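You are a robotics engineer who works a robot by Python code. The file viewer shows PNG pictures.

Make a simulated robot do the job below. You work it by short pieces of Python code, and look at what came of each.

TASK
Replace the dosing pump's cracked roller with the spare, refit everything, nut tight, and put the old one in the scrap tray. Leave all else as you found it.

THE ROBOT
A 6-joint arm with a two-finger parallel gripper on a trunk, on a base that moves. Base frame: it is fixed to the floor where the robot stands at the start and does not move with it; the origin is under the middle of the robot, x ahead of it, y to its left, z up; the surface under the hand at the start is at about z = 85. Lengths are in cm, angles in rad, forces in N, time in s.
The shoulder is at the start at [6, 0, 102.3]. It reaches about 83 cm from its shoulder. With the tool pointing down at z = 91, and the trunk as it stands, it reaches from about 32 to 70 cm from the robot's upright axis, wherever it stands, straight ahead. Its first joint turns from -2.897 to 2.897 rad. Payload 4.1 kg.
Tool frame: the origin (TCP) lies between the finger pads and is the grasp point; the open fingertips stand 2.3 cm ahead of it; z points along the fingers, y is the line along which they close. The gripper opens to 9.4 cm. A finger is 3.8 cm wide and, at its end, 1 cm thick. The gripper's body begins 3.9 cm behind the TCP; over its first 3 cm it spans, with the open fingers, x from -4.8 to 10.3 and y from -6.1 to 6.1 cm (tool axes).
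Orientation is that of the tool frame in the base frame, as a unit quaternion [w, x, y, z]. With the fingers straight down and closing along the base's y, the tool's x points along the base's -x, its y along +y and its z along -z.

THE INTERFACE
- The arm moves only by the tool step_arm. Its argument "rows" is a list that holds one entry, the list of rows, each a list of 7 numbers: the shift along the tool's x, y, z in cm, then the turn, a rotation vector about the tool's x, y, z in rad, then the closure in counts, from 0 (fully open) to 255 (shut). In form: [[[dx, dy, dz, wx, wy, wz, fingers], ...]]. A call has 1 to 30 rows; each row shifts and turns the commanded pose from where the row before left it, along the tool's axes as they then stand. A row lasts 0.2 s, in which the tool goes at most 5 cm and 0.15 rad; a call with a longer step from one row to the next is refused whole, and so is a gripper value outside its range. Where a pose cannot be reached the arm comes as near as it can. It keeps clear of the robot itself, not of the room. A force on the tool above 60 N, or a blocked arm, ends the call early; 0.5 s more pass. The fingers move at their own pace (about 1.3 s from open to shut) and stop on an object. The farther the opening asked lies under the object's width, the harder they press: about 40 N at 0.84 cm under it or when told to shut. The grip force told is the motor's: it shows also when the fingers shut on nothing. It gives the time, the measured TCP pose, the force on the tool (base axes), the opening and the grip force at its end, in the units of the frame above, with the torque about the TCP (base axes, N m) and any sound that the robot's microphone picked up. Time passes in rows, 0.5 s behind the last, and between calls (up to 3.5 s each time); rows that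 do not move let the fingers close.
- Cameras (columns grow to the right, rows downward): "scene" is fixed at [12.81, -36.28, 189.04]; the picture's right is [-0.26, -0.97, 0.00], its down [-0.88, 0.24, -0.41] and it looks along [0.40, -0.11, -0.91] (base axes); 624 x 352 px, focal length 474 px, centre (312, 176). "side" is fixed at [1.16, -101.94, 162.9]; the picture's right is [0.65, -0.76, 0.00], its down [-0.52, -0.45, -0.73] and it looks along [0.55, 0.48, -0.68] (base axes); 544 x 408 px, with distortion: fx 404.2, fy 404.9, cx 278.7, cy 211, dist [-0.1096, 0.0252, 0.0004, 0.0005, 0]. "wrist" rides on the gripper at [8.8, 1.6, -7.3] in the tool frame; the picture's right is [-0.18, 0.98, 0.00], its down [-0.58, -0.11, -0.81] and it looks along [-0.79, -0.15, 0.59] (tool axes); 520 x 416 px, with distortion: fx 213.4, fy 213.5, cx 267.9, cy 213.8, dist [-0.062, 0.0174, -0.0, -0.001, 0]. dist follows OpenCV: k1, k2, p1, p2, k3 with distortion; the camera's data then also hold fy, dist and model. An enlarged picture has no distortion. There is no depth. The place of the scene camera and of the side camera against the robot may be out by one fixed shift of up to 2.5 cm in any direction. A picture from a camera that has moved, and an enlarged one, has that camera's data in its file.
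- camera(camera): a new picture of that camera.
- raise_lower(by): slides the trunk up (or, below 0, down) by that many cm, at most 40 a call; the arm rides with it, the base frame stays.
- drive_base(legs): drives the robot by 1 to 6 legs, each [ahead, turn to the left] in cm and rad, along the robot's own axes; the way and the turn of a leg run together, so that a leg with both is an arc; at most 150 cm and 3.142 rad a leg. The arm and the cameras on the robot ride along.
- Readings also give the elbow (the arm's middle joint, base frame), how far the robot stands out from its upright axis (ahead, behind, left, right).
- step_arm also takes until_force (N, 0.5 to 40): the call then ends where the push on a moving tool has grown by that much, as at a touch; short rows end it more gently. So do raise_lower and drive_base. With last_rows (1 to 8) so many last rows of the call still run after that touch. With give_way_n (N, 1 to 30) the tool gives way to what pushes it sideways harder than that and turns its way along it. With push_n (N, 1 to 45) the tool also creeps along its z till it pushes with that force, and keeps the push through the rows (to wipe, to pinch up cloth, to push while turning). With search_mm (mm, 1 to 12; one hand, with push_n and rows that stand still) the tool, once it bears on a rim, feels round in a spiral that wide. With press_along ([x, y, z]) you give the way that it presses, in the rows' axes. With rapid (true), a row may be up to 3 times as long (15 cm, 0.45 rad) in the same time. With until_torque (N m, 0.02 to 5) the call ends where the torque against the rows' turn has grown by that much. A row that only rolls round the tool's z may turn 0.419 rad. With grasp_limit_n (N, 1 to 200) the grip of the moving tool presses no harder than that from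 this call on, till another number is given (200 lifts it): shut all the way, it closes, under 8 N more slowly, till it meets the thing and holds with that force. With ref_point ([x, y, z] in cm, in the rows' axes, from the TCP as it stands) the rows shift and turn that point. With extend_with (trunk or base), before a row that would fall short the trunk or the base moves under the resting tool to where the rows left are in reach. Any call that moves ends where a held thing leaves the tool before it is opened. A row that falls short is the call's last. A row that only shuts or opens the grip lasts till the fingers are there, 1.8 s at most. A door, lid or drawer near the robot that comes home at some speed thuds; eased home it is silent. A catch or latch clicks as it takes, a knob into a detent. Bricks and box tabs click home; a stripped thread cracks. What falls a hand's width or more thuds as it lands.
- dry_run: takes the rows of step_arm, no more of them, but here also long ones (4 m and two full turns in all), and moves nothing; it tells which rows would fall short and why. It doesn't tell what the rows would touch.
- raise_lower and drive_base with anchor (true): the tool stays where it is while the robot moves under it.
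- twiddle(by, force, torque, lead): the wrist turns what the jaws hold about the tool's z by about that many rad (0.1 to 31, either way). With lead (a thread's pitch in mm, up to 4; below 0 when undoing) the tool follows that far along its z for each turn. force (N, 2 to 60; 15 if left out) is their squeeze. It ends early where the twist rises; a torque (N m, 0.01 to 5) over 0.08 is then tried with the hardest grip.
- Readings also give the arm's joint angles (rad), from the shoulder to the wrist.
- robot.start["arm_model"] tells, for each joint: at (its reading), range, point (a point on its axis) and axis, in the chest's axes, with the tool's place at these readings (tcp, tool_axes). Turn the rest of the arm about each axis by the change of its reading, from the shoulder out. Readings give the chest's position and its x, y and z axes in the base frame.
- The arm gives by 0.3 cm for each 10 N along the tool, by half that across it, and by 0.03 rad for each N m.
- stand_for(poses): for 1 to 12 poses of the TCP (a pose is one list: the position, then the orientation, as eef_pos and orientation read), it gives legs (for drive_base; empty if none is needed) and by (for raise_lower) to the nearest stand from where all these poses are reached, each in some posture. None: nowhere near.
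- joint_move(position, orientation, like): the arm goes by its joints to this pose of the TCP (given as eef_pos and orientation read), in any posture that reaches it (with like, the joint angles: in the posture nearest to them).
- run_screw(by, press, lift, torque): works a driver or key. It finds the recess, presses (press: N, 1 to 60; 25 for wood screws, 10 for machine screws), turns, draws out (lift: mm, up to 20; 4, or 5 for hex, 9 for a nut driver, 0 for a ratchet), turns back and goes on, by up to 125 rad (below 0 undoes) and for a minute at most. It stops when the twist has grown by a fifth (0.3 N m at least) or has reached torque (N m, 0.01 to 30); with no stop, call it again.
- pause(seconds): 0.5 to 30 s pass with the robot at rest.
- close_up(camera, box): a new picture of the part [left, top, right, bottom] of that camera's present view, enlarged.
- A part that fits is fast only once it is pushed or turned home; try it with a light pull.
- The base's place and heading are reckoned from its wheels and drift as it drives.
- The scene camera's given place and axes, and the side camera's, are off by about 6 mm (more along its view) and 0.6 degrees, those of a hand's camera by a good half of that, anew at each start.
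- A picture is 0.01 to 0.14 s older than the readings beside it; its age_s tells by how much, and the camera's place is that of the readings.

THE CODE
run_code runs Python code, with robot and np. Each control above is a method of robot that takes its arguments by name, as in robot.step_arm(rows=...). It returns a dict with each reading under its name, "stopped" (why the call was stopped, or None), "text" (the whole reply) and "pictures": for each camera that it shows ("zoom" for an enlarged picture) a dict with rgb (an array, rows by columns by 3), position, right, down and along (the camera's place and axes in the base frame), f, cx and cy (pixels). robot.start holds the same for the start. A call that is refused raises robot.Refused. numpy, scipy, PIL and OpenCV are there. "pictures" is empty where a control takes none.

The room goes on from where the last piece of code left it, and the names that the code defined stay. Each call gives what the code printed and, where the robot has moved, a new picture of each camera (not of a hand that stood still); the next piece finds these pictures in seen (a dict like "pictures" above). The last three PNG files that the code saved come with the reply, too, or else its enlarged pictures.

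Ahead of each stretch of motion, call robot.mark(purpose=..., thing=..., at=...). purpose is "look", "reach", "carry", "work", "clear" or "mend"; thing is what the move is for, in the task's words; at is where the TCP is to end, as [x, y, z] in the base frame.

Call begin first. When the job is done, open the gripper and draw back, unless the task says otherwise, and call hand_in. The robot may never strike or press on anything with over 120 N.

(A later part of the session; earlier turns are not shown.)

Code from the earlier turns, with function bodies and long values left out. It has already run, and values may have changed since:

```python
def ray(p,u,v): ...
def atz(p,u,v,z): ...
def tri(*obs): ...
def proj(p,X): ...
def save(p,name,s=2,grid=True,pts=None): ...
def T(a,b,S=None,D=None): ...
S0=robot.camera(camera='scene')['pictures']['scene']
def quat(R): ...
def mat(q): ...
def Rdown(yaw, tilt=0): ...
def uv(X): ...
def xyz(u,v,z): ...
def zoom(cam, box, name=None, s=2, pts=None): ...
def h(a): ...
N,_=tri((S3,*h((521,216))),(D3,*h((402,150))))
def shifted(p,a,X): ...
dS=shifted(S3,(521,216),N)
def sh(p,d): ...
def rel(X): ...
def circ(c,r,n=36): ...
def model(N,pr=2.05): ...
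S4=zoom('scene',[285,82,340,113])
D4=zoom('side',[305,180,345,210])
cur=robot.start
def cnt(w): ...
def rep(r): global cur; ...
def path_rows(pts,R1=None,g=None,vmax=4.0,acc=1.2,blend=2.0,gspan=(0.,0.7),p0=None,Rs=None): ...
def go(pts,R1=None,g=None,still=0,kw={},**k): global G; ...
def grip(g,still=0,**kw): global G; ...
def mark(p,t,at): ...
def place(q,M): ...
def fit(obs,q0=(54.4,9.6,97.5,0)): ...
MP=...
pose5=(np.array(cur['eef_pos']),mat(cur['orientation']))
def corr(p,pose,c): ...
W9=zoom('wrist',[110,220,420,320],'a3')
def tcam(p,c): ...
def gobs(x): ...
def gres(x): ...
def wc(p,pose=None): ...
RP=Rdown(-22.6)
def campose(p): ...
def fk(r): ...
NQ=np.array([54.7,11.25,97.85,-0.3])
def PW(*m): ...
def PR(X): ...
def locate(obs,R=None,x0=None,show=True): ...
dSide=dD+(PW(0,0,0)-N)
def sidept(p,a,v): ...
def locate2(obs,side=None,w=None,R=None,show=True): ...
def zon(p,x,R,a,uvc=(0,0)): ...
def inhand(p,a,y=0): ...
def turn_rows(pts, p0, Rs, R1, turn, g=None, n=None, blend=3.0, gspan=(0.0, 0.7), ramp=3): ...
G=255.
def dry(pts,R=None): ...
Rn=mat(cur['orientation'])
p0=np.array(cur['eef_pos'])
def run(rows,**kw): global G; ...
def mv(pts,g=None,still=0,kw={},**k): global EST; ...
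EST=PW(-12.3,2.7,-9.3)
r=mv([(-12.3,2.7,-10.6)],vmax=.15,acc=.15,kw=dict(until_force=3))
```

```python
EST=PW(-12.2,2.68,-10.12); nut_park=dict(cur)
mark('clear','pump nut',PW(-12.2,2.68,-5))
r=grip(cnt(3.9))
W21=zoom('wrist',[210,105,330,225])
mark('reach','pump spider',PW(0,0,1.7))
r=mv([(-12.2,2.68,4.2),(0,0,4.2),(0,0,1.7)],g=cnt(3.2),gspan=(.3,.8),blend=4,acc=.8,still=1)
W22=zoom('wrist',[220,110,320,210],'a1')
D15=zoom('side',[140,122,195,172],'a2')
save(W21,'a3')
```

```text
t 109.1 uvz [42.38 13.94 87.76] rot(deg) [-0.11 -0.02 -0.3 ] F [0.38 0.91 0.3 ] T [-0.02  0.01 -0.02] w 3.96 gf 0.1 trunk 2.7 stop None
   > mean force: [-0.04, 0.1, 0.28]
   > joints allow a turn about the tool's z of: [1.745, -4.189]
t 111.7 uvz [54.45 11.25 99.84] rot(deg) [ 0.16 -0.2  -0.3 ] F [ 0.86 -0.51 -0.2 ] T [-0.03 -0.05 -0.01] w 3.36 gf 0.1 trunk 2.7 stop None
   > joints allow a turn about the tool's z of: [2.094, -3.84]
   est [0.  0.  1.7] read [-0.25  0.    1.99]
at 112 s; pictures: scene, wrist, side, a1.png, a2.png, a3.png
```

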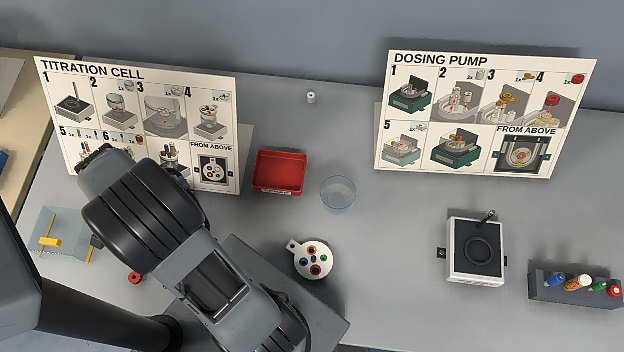

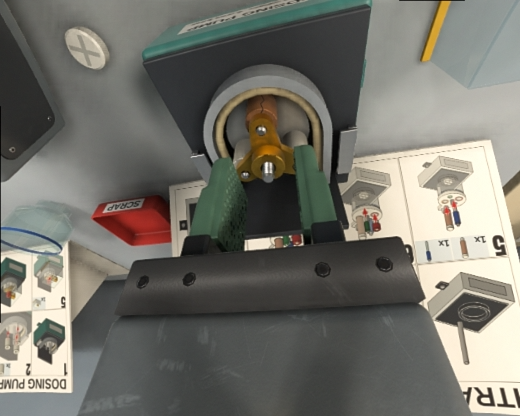

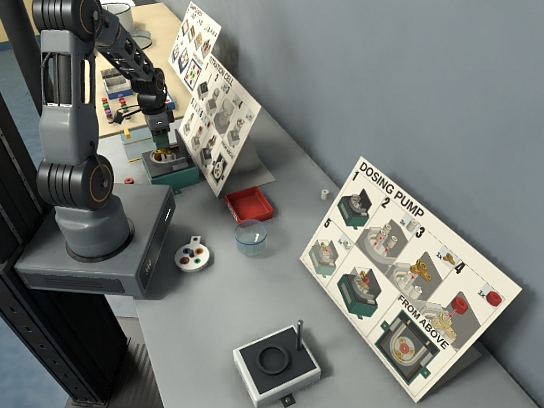

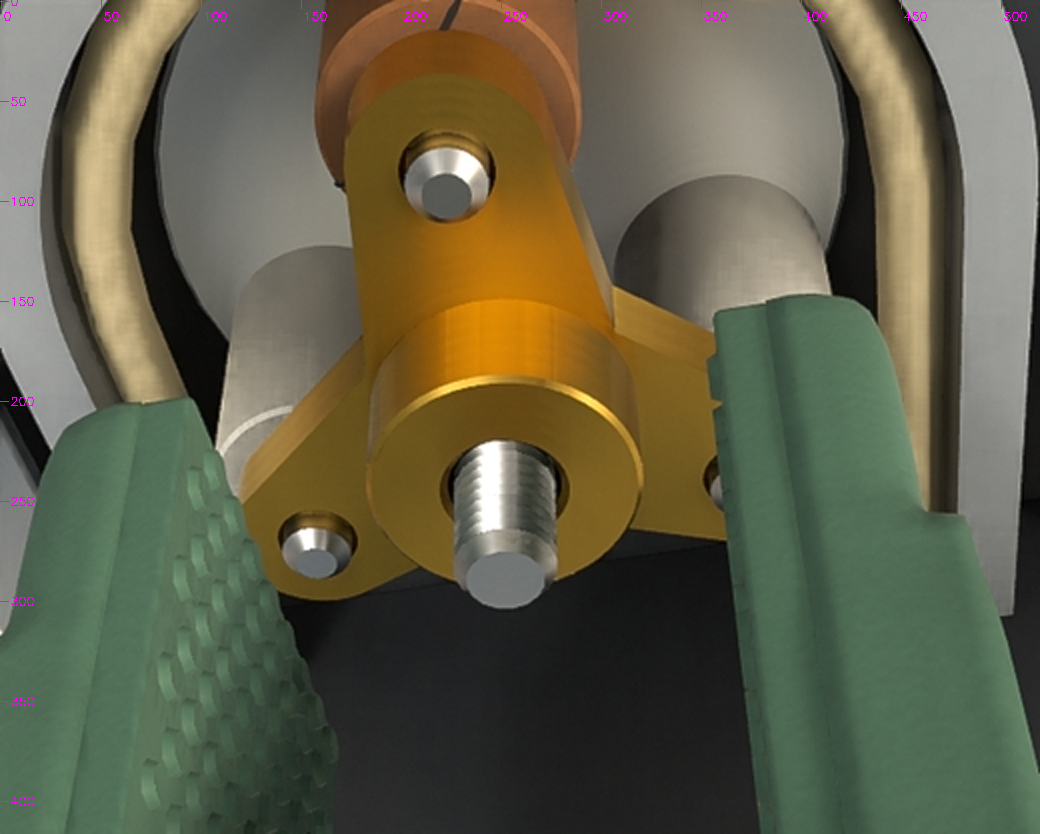

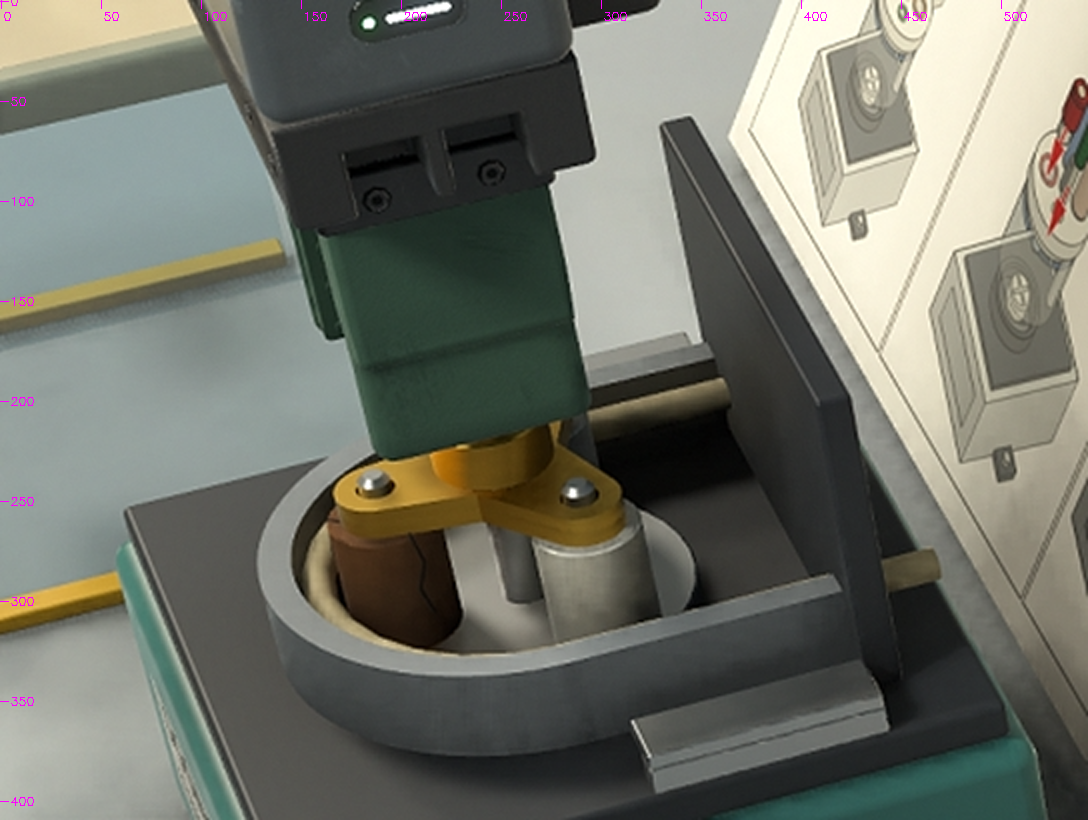

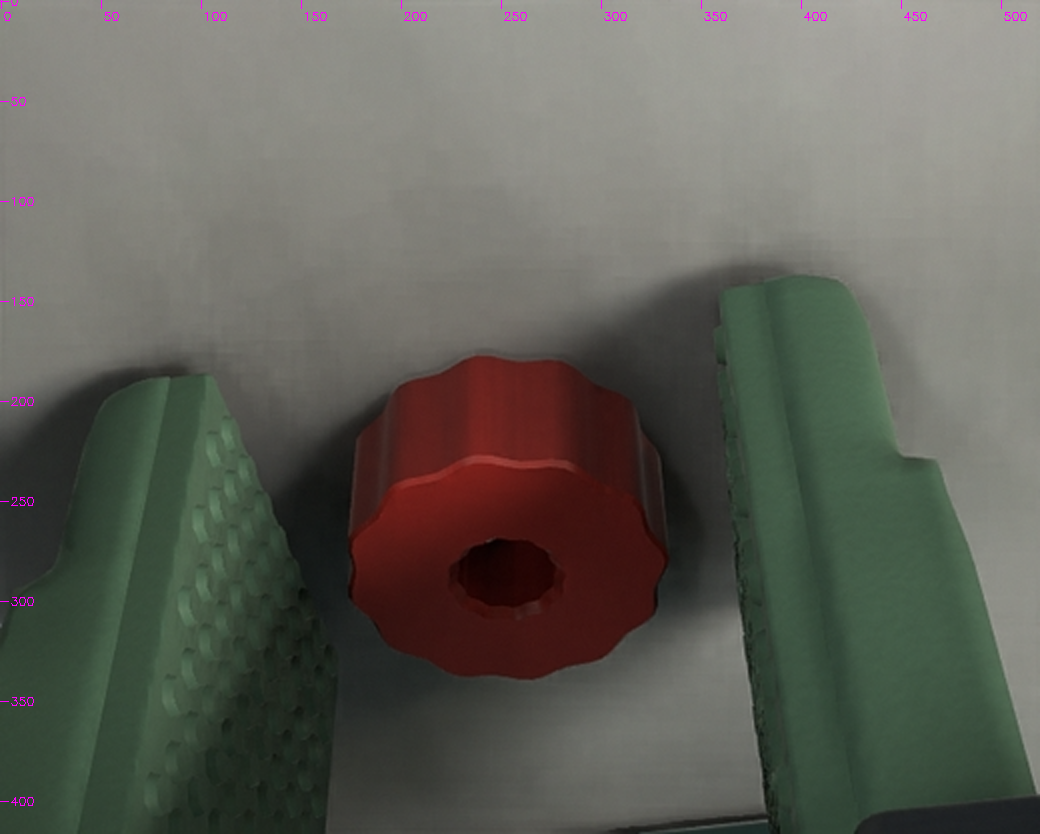

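```python
x=locate2([(W22,MP['shaft'],(505,579)),(W22,MP['pinF'],(447,195)),(W22,MP['pinR'],(317,563))],(D15,(376,200),(492,173)))
print('hub top',zon(W22,x,RP,(505,486)))
wq=wc(W22,(PW(*x),RP))
for a in [(368,490),(643,478)]: print(PR(atz(wq,*h(a),NQ[2]-1.45)))
print('hub front top',zon(W22,x,RP,(490,378),(-1.1,0)),'hub front bottom',zon(W22,x,RP,(480,300),(-1.1,0)))
print('spider hole',zon(W22,x,RP,(447,174),(-2.2,0)),'roller top front',zon(W22,x,RP,(430,0),(-3.2,0)))
```

```text
TCP rel [-0.332  0.024  2.009] res [ 0.1  0.3  0.1  0.3 -0.  -0.3  0.4 -0.3 -0.1 -0.5]
hub top (np.float64(-1.409), array([-0.1,  0. ]))
[-0.13 -1.09 -1.45]
[ 0.17  1.09 -1.45]
hub front top (np.float64(-1.379), array([-6.4, -0.1])) hub front bottom (np.float64(-2.328), array([-1., -0.]))
spider hole (np.float64(-2.326), array([0.4, 0. ])) roller top front (np.float64(-2.914), array([-5.6, -0.3]))
at 112 s; pictures: none, as the robot has not moved
```

```python
EST=PW(-0.31,0.02,2.01)
mark('reach','pump spider',PW(0,0,.36))
r=mv([(0,0,.36)],g=cnt(2.7),vmax=.45,acc=.25,still=1,kw=dict(until_force=4))
W23=zoom('wrist',[220,110,320,210],'a1')
D16=zoom('side',[140,122,195,172],'a2')
```

```text
t 113.5 uvz [54.8  11.28 98.1 ] rot(deg) [ 0.16 -0.2  -0.3 ] F [-1.46 -0.38  0.6 ] T [ 0.01 -0.01  0.01] w 2.66 gf 0.6 trunk 2.7 stop None
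   > joints allow a turn about the tool's z of: [2.094, -3.84]
   est [0.   0.   0.36] read [0.1  0.03 0.25]
at 114 s; pictures: scene, wrist, side, a1.png, a2.png
```

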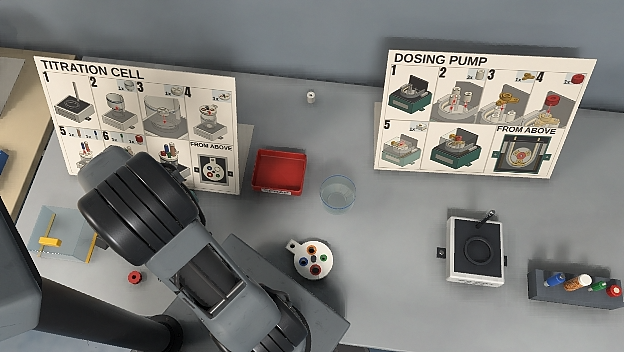

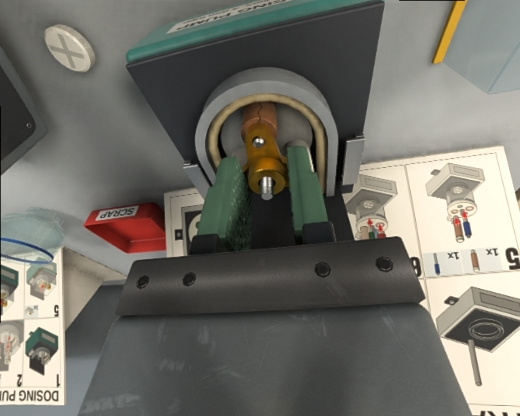

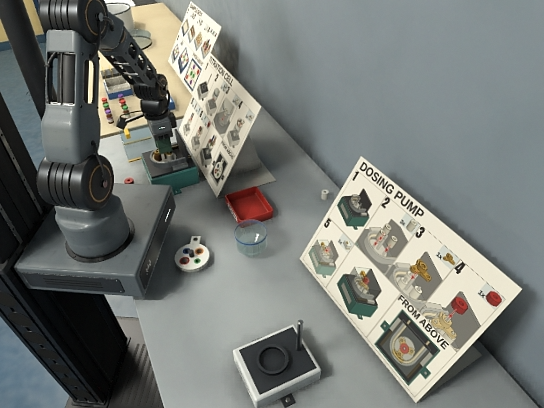

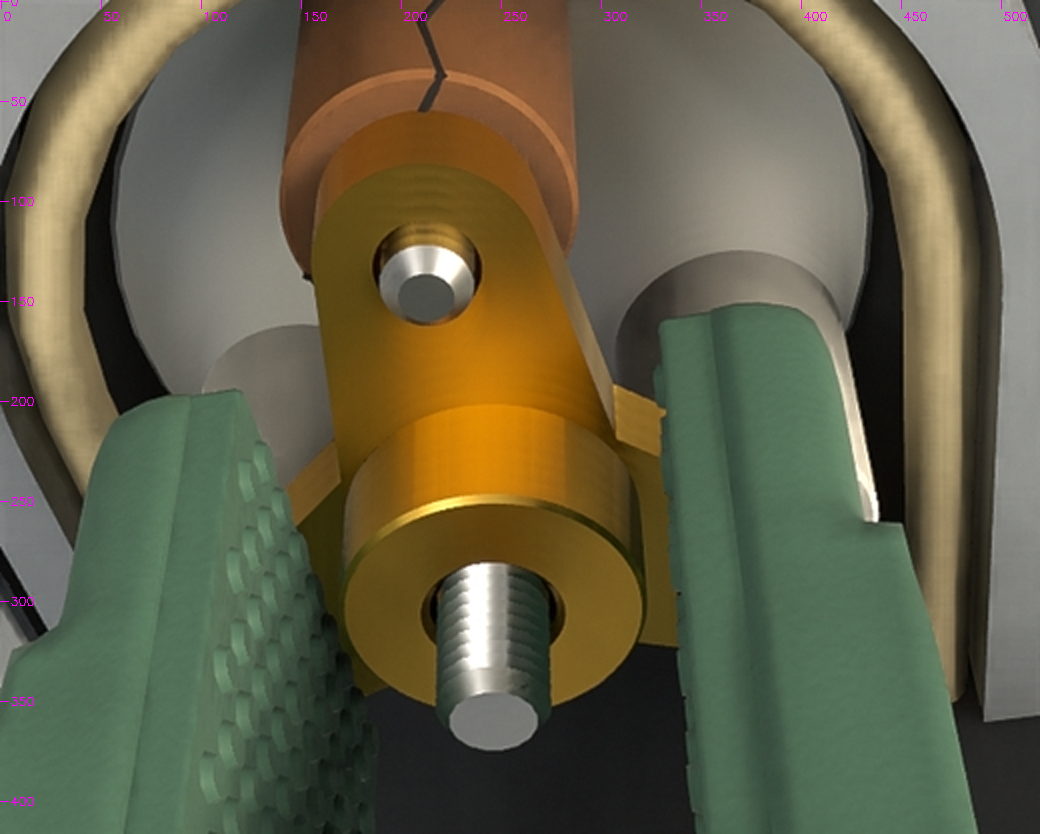

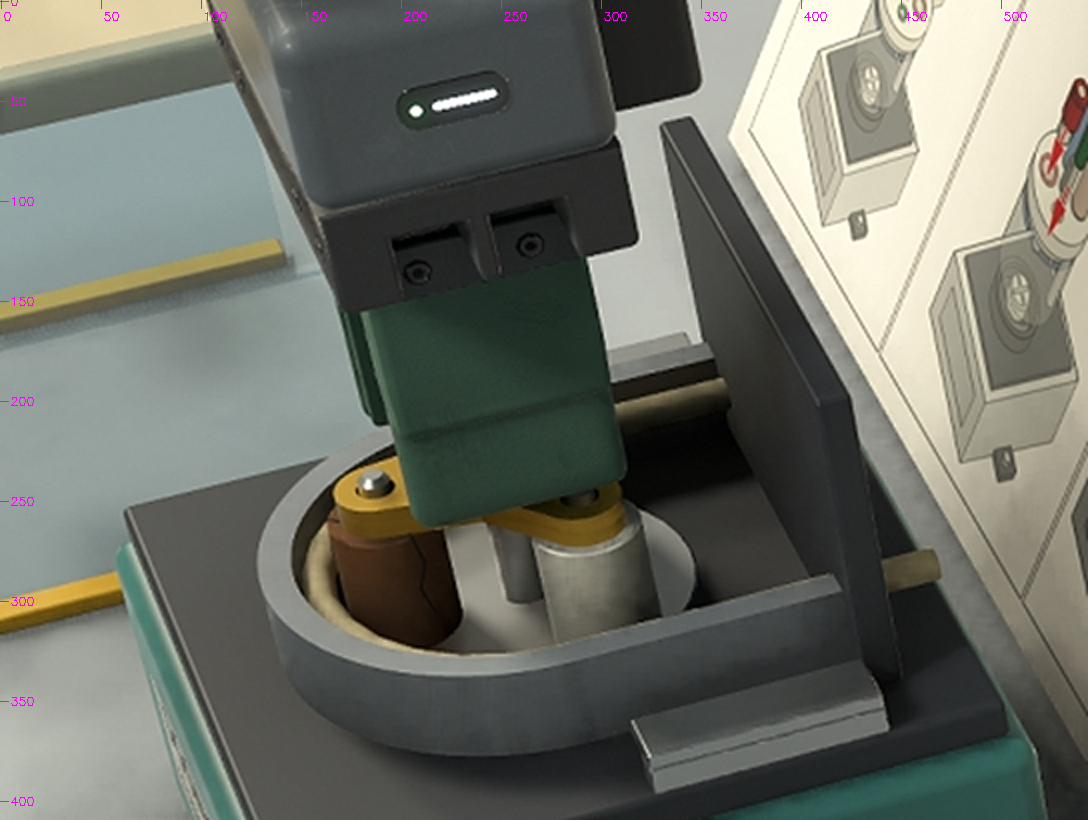

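```python
x=locate2([(W23,MP['shaft'],(493,721)),(W23,MP['pinF'],(426,298))],(D16,(417,272),(531,245)))
mark('reach','pump spider',EST)
r=grip(255,still=1,grasp_limit_n=20)
W24=zoom('wrist',[220,110,320,210],'a1'); D17=zoom('side',[140,122,195,172])
assert 1.9<r['gripper_width']<2.35
EST=PW(*x)
mark('carry','pump spider',PW(x[0],0.02,3.6))
r=mv([(x[0],0.02,0.9),(x[0],0.02,3.6)],vmax=.5,acc=.25,blend=.2,kw=dict(until_force=10))
W25=zoom('wrist',[220,100,320,200],'a2')
D18=zoom('side',[140,122,195,172],'a3')
```

```text
TCP rel [0.098 0.036 0.22 ] res [-0.1  0.1  0.1  0.1  0.3 -0.2 -0.1 -0.4]
t 114.5 uvz [54.8  11.29 98.1 ] rot(deg) [ 0.16 -0.2  -0.3 ] F [-0.45  0.03  0.2 ] T [-0.01 -0.03  0.02] w 2.15 gf 18.7 trunk 2.7 stop None
   > mean force: [-0.27, -0.31, 0.35]
   > joints allow a turn about the tool's z of: [2.094, -3.84]
t 116.6 uvz [ 54.76  11.08 101.29] rot(deg) [ 0.02 -0.11 -0.3 ] F [-0.27 -0.65  0.  ] T [-0.01  0.02 -0.01] w 2.15 gf 19.2 trunk 2.7 stop None
   > joints allow a turn about the tool's z of: [2.094, -3.84]
   est [0.1  0.02 3.6 ] read [ 0.06 -0.17  3.44]
at 117 s; pictures: scene, wrist, side, a1.png, a2.png, a3.png
```

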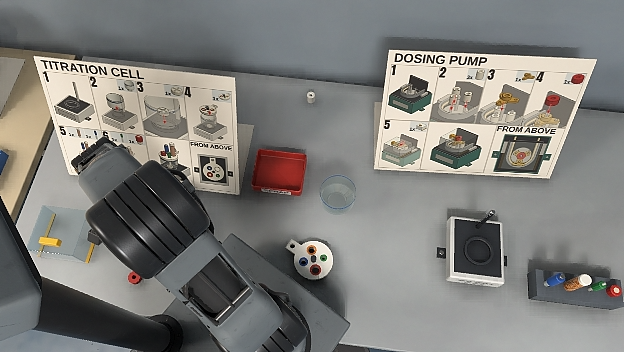

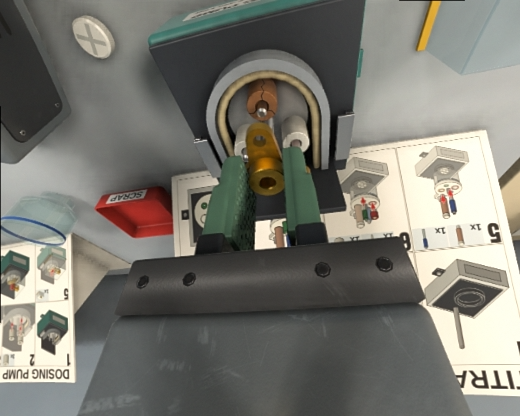

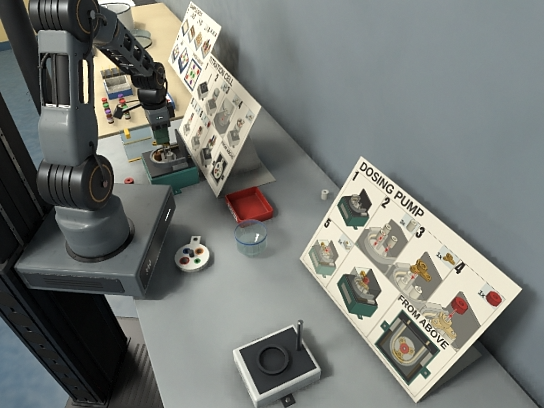

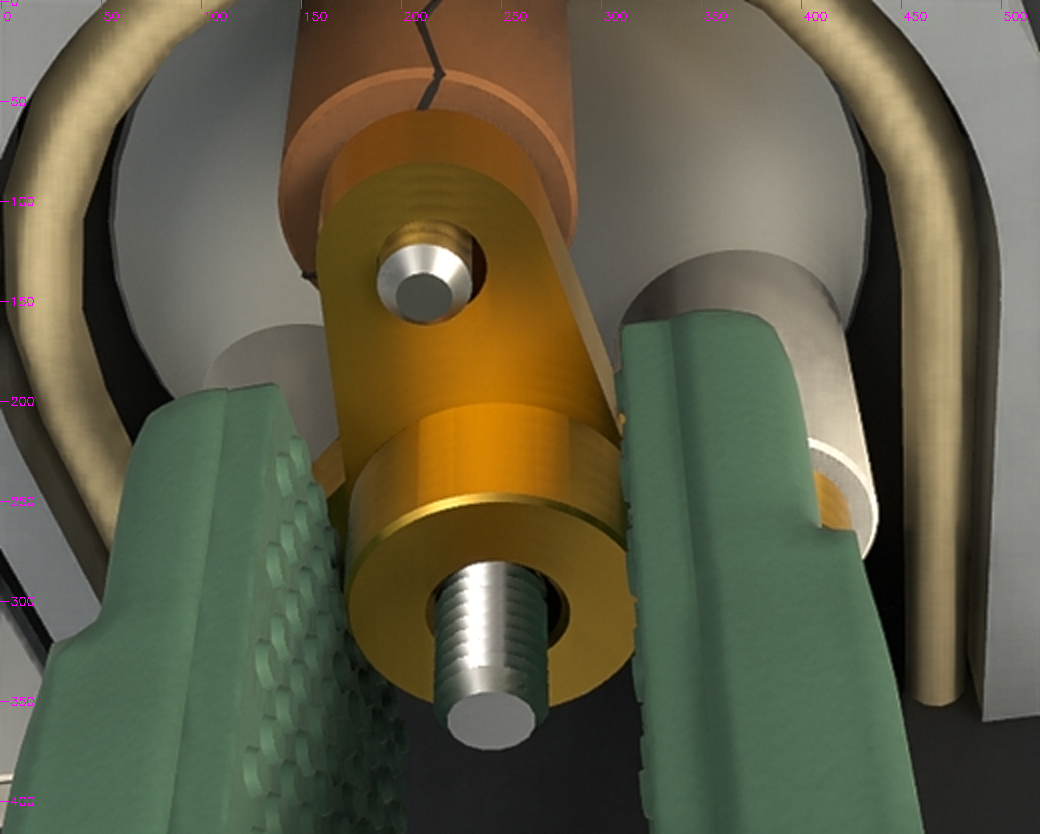

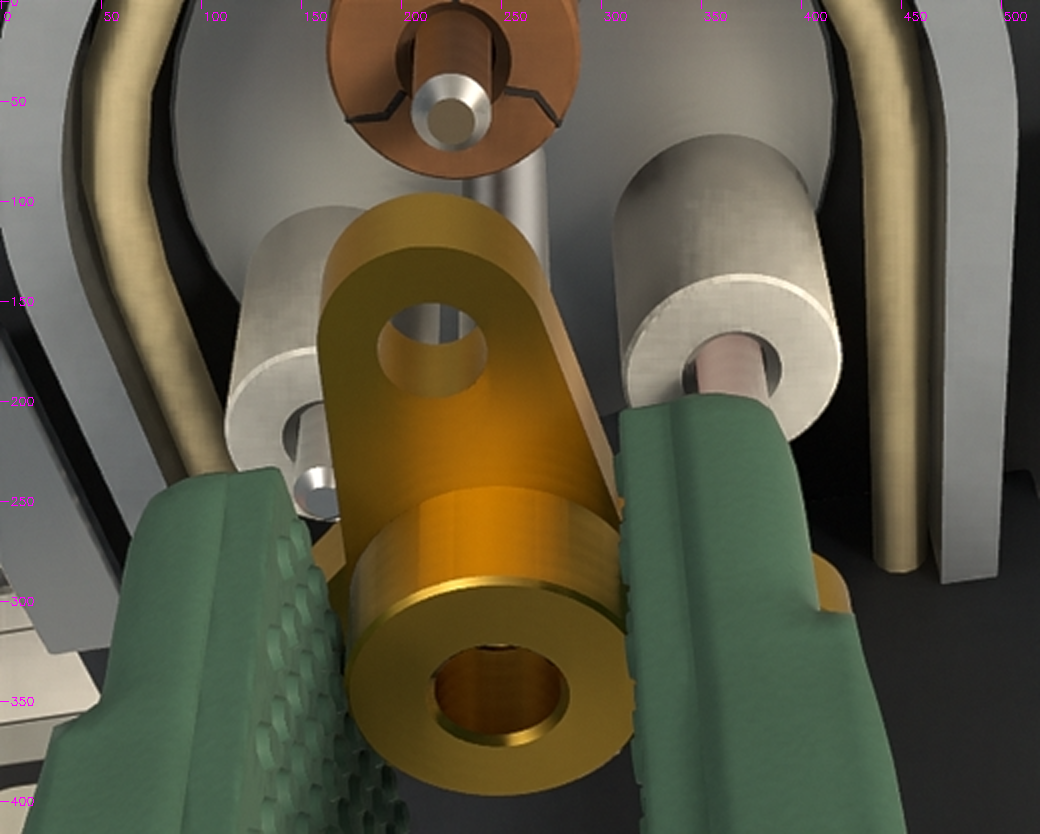

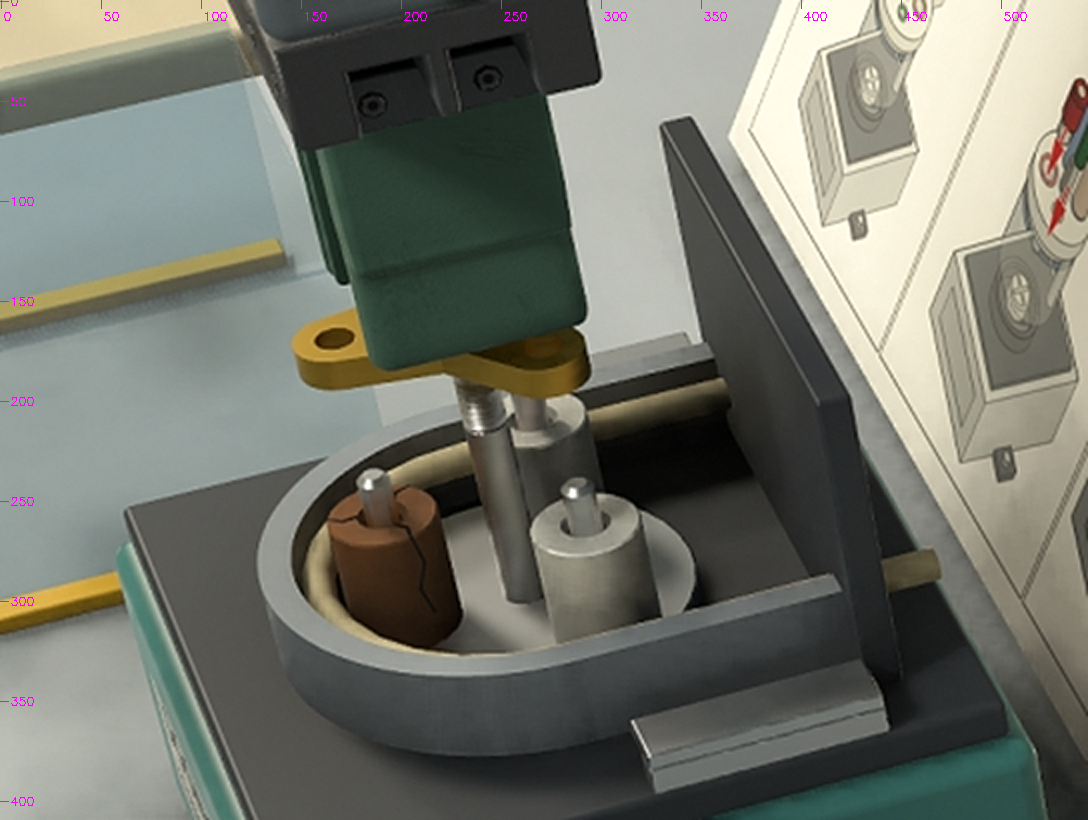

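```python
x=locate2([(W25,MP['pinF'],(451,121)),(W25,MP['pinR'],(325,501))],(D18,(372,105),(488,78)))
mark('carry','pump spider',PW(-12,-4.5,-9.7))
r=mv([(-1,-.3,4.3),(-12,-4.5,3.5),(-12,-4.5,-8.8)],blend=4,acc=.8)
r=mv([(-12,-4.5,-10.3)],vmax=.15,acc=.15,kw=dict(until_force=3))
W26=zoom('wrist',[220,110,320,210],'a1')
```

```text
TCP rel [ 0.035 -0.062  3.499] res [ 0.   0.2  0.1  0.2  0.2 -0.3  0.1 -0.5]
t 119.0 uvz [42.86  6.64 88.98] rot(deg) [ 0.13 -0.09 -0.3 ] F [ 0.74  0.84 -0.6 ] T [ 0.01  0.   -0.01] w 2.15 gf 19.0 trunk 2.7 stop None
   > joints allow a turn about the tool's z of: [1.745, -0.175]
   est [-12.   -4.5  -8.8] read [-11.82  -4.67  -8.87]
t 120.9 uvz [42.89  6.64 88.21] rot(deg) [ 0.13 -0.09 -0.3 ] F [-0.43  0.26 -0.8 ] T [ 0.    0.   -0.01] w 2.15 gf 18.8 trunk 2.7 stop stopped in row 7: the force on the tool changed by as much as was asked; the commanded pose now lies on the row's line, as far along as the tool got
   > joints allow a turn about the tool's z of: [1.745, -0.175]
   > stopped in row 7: the force on the tool changed by as much as was asked; the commanded pose now lies on the row's line, as far along as the tool got
   est [-11.79  -4.67  -9.64] read [-11.79  -4.67  -9.64]
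at 121 s; pictures: scene, wrist, side, a1.png
```

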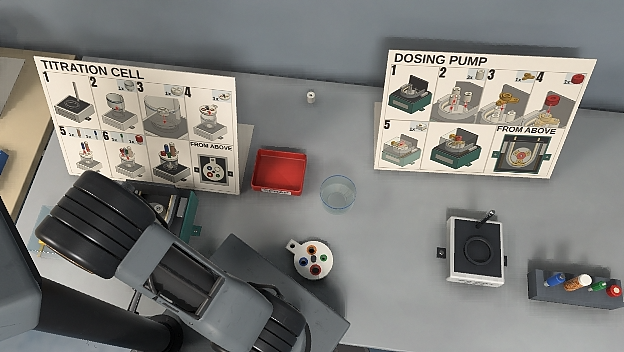

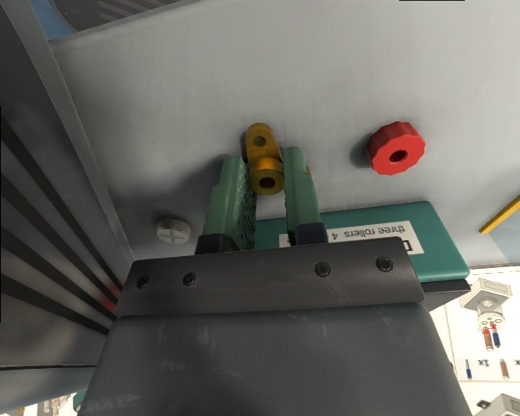

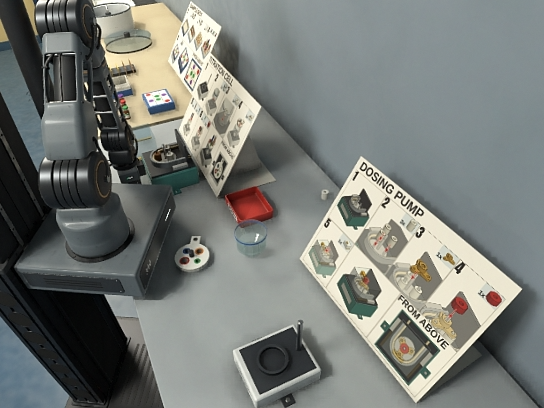

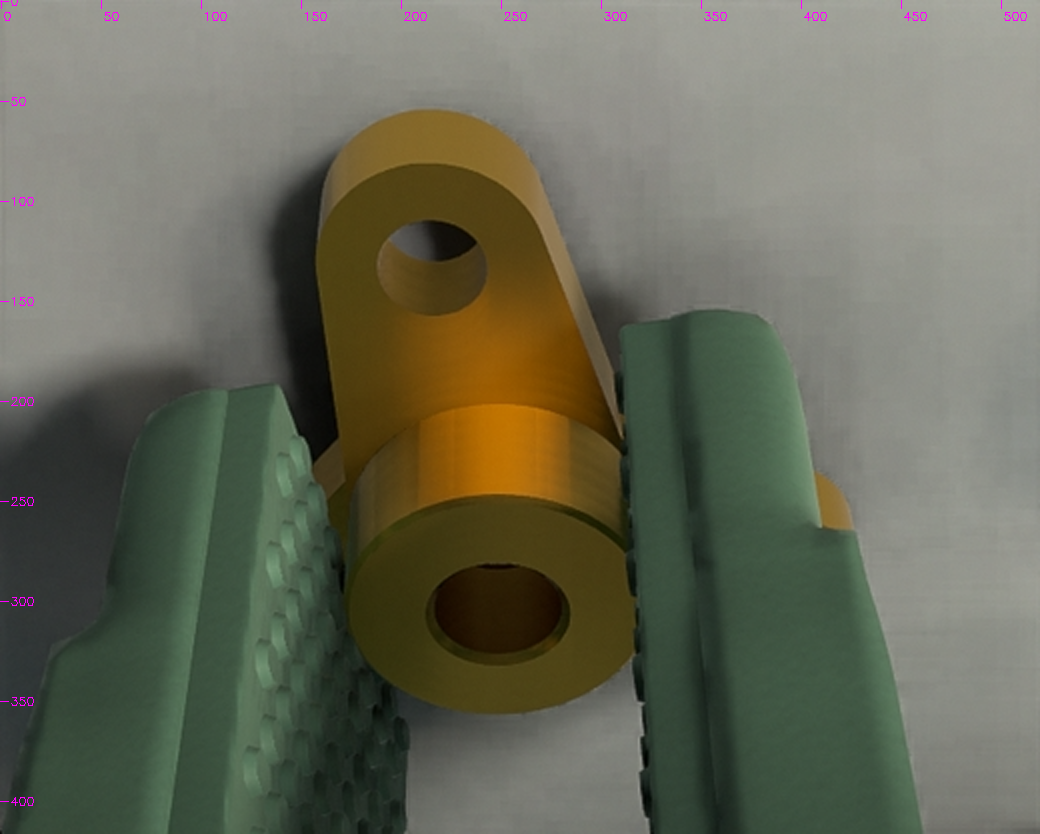

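```python
EST=PW(-11.95,-4.55,-9.6); spider_park=dict(cur)
mark('clear','pump spider',PW(-12,-4.5,-5))
r=grip(cnt(3.1))
W27=zoom('wrist',[220,110,320,210])
mark('reach','cracked roller',PW(-2.45,0,0))
r=mv([(-11.95,-4.55,2.8),(-2.45,0,2.8),(-2.45,0,0)],blend=4,acc=.8,still=1)
W28=zoom('wrist',[215,125,325,235],'a1')
D19=zoom('side',[140,122,195,172],'a2')
save(W27,'a3')
```

```text
t 121.7 uvz [42.88  6.65 88.2 ] rot(deg) [ 0.13 -0.09 -0.3 ] F [-0.12  0.82 -0.9 ] T [-0.01 -0.    0.02] w 3.14 gf 0.0 trunk 2.7 stop None
   > mean force: [0.19, 0.07, 0.39]
   > joints allow a turn about the tool's z of: [1.745, -0.175]
t 124.1 uvz [52.29 11.16 97.82] rot(deg) [ 0.13 -0.09 -0.3 ] F [-0.48  0.13  0.  ] T [-0.   -0.02 -0.02] w 3.14 gf 0.1 trunk 2.7 stop None
   > joints allow a turn about the tool's z of: [1.92, -4.014]
   est [-2.45  0.    0.  ] read [-2.41 -0.11 -0.03]
at 124 s; pictures: scene, wrist, side, a1.png, a2.png, a3.png
```

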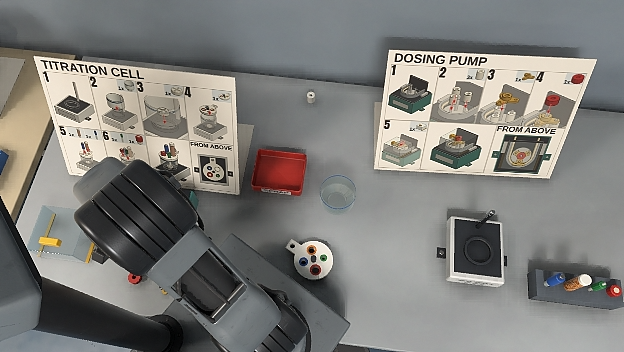

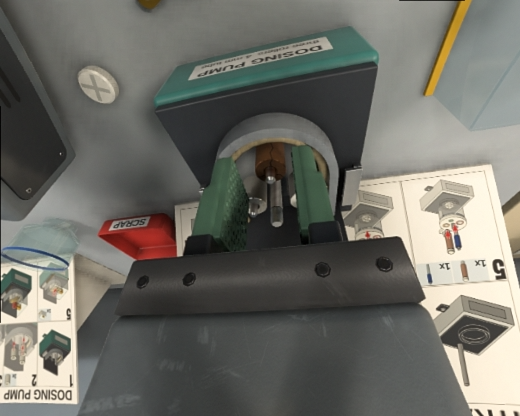

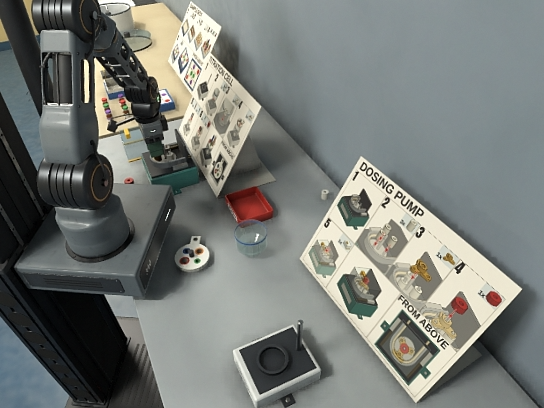

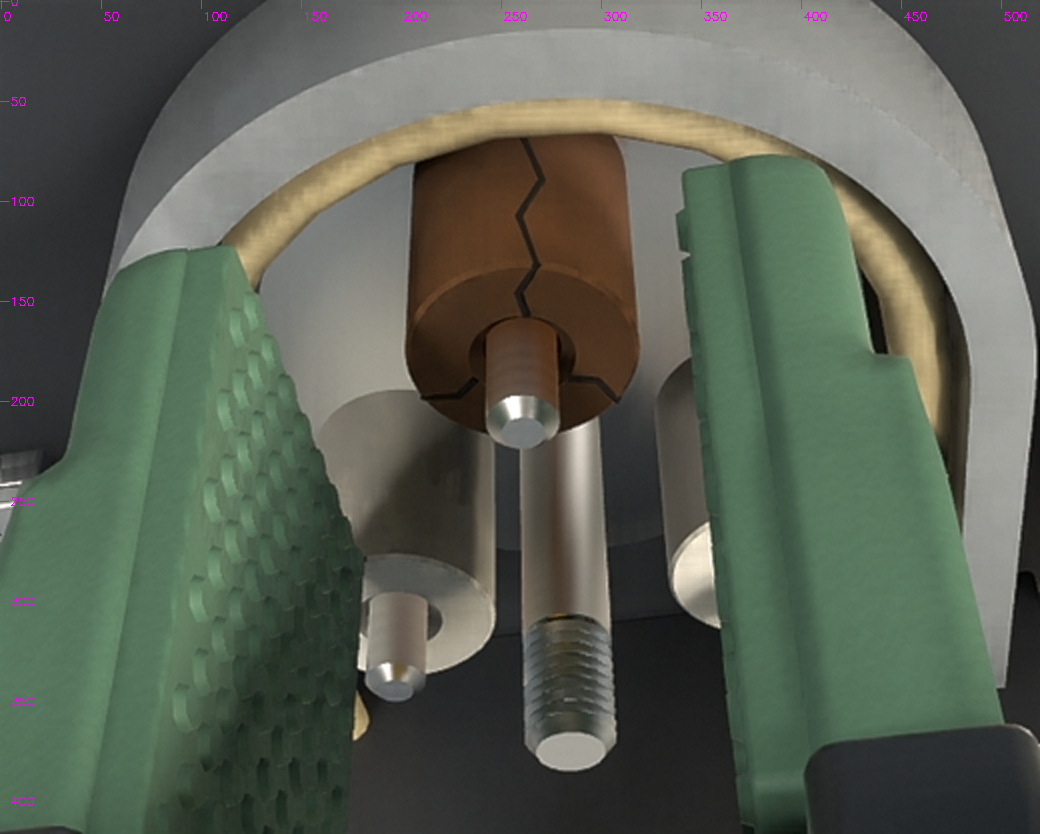

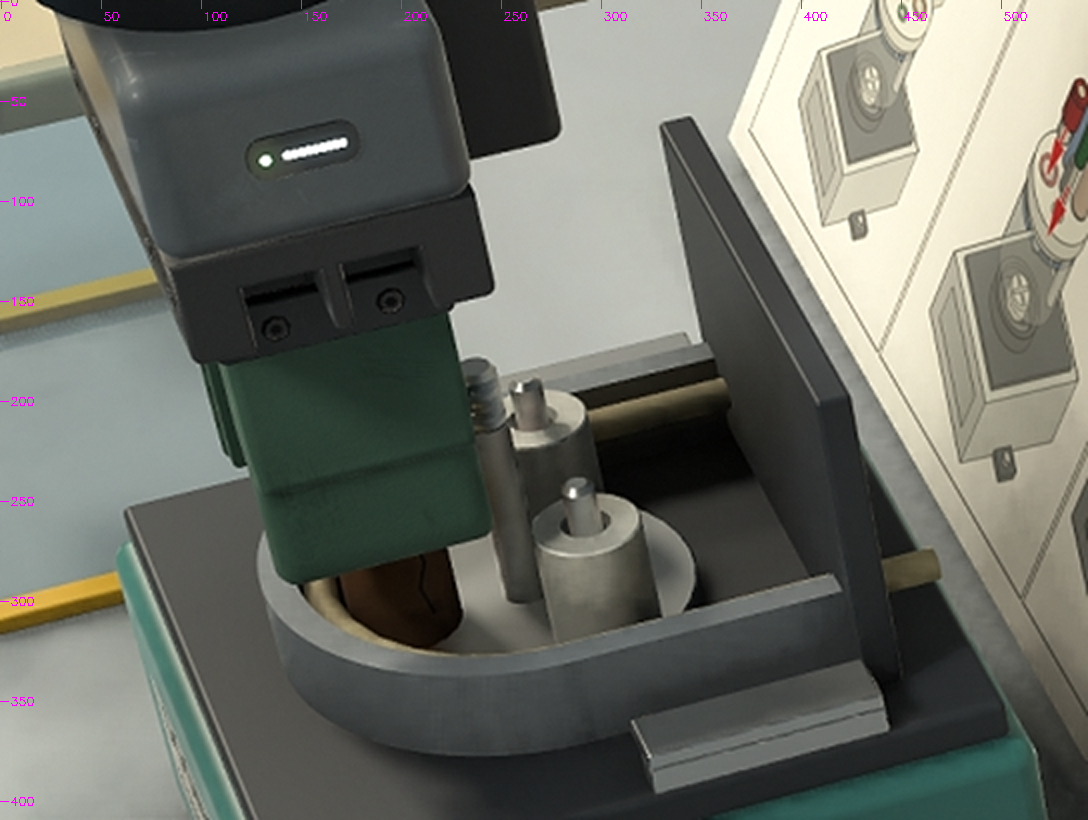

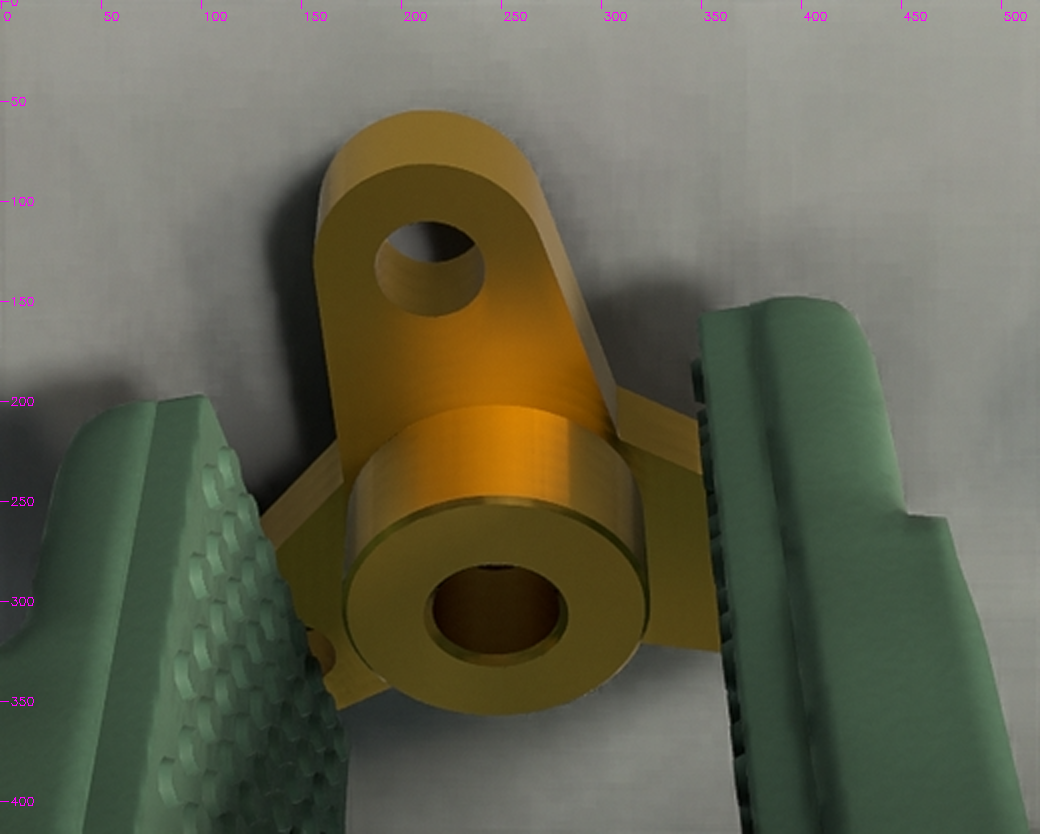

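```python
x=locate2([(W28,MP['pinF'],(522,432)),(W28,MP['pinR'],(395,690)),(W28,MP['shaft'],(570,751))],(D19,(275,329),(390,301)))
print('roller top',zon(W28,x,RP,(522,357),(-2.2,0)))
assert np.abs(x-np.array([-2.45,0,0])).max()<.3
EST=PW(x[0],x[1]*.6,x[2])
mark('reach','cracked roller',PW(-2.45,0,-1.4))
r=mv([(-2.45,0,-1.4)],g=cnt(2.6),vmax=.45,acc=.25,kw=dict(until_force=4))
assert r['stopped'] is None
r=grip(255,still=2,grasp_limit_n=14)
W29=zoom('wrist',[215,125,325,235],'a1')
D20=zoom('side',[140,122,195,172],'a2')
```

```text
TCP rel [-2.515 -0.114  0.038] res [ 0.1  0.3 -0.1 -0.2 -0.  -0.1  0.  -0.1  0.1 -0.2]
roller top (np.float64(-2.959), array([-0.3,  0. ]))
t 125.8 uvz [52.31 11.24 96.35] rot(deg) [ 0.02 -0.11 -0.3 ] F [-0.78 -0.21 -0.5 ] T [ 0.03 -0.03  0.  ] w 2.51 gf 0.1 trunk 2.7 stop None
   > joints allow a turn about the tool's z of: [1.92, -4.014]
   est [-2.45  0.   -1.4 ] read [-2.39 -0.02 -1.5 ]
t 127.2 uvz [52.3  11.25 96.35] rot(deg) [ 0.02 -0.11 -0.3 ] F [-0.18 -1.15  0.2 ] T [-0.03 -0.02  0.  ] w 1.95 gf 12.1 trunk 2.7 stop None
   > mean force: [-0.24, -0.27, 0.39]
   > joints allow a turn about the tool's z of: [1.92, -4.014]
at 127 s; pictures: scene, wrist, side, a1.png, a2.png
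```

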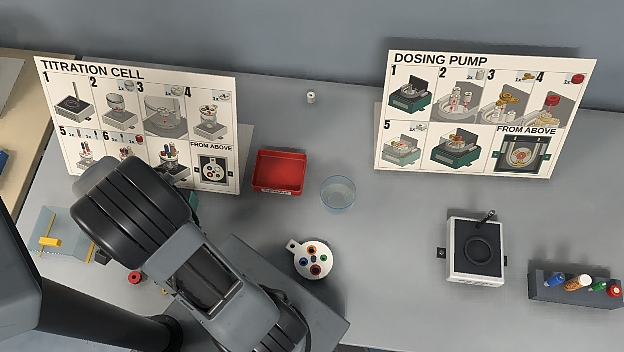

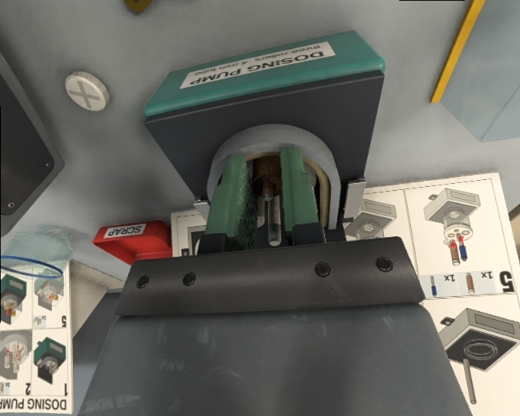

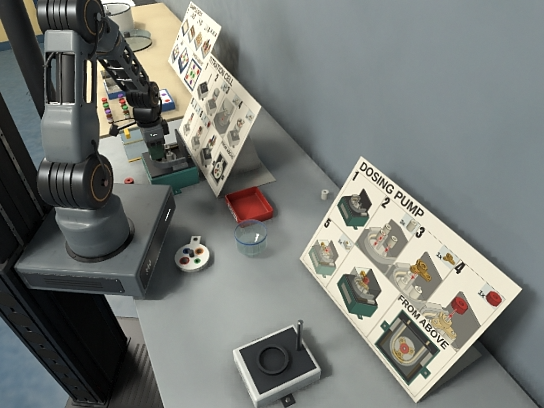

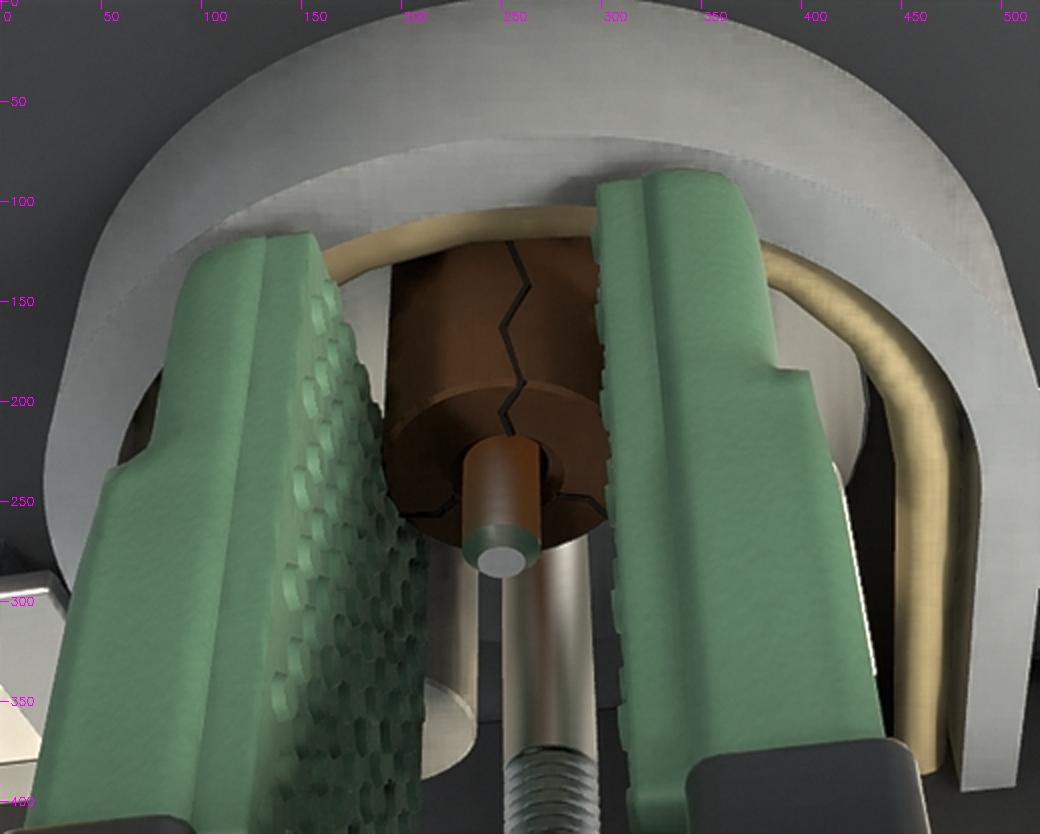

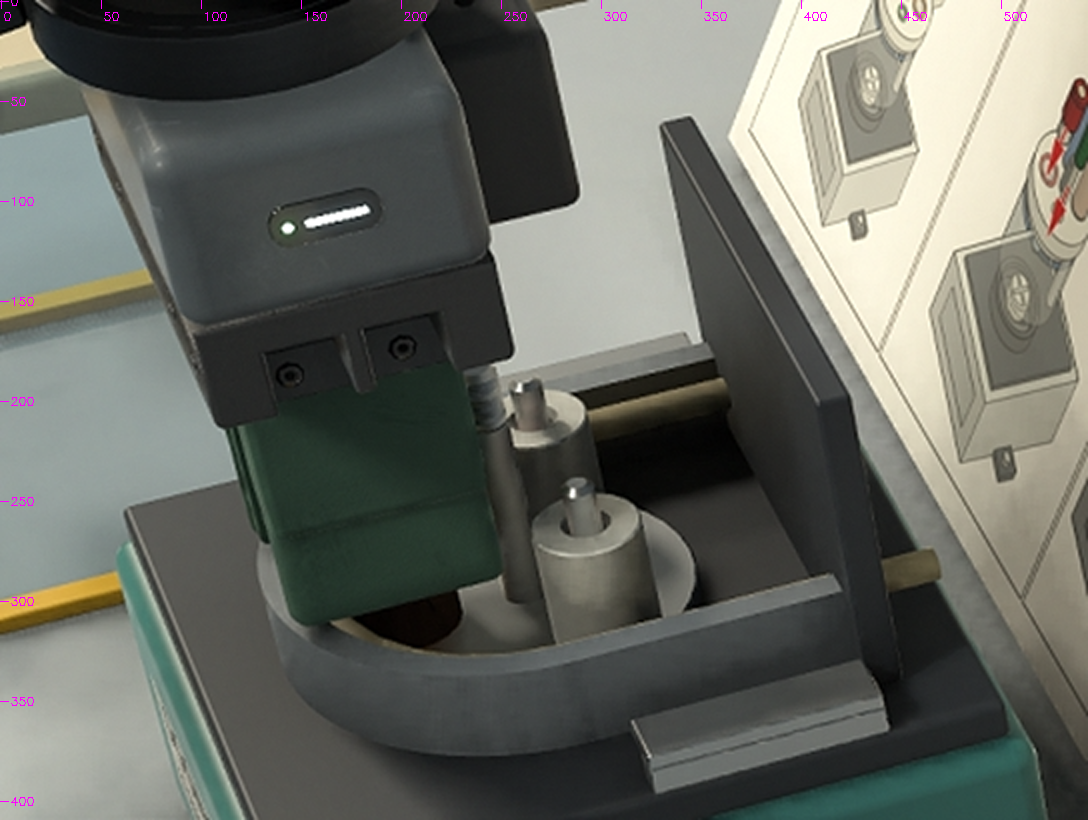

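```python
xr=locate2([(W29,MP['pinF'],(501,562))],(D20,(289,375),(403,348)))
mark('carry','cracked roller',PW(-2.45,0,2.4))
r=mv([(-2.43,0.03,2.4)],vmax=.5,acc=.25,kw=dict(until_force=8))
W30=zoom('wrist',[215,105,325,215],'a1')
D21=zoom('side',[140,122,195,172],'a2')
dScene=dS+(PW(0,0,0)-N)
for a in [(256,150),(306,153),(301,191),(251,187)]: print('tray',PR(atz(sh(S0,dScene),*a,88.1)))
print('beaker',PR(atz(sh(S0,dScene),338,193,92.4)),'card edge',PR(atz(sh(S0,dScene),239.5,194,85.3)))
print('spare',PR(atz(sh(S4,dScene),294.5,147,87.4)),PR(atz(sh(D4,dSide),274,158.5,87.4)))
print('tray, wrist',[PR(atz(wc(W9,pose5),*h(a),88.1)) for a in [(84,132),(180,228)]])
```

```text
TCP rel [-2.406  0.048 -1.414] res [-0.  -0.   0.1  0.2 -0.2 -0.1]
t 129.4 uvz [ 52.37  11.24 100.32] rot(deg) [ 0.02 -0.11 -0.3 ] F [-0.29 -0.88 -0.3 ] T [-0.    0.01 -0.02] w 1.95 gf 11.8 trunk 2.7 stop None
   > joints allow a turn about the tool's z of: [1.92, -4.014]
   est [-2.43  0.03  2.4 ] read [-2.33 -0.02  2.47]
tray [ 20.93 -18.34  -9.75]
tray [ 21.71 -30.27  -9.75]
tray [ 11.87 -30.47  -9.75]
tray [ 11.34 -18.92  -9.75]
beaker [ 10.72 -38.92  -5.45] card edge [ 10.35 -16.03 -12.55]
spare [ 38.6  -29.2  -10.45] [ 38.1  -29.66 -10.45]
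tray, wrist [array([ 11.87, -30.81,  -9.75]), array([ 21.39, -30.84,  -9.75])]
at 129 s; pictures: scene, wrist, side, a1.png, a2.png
```

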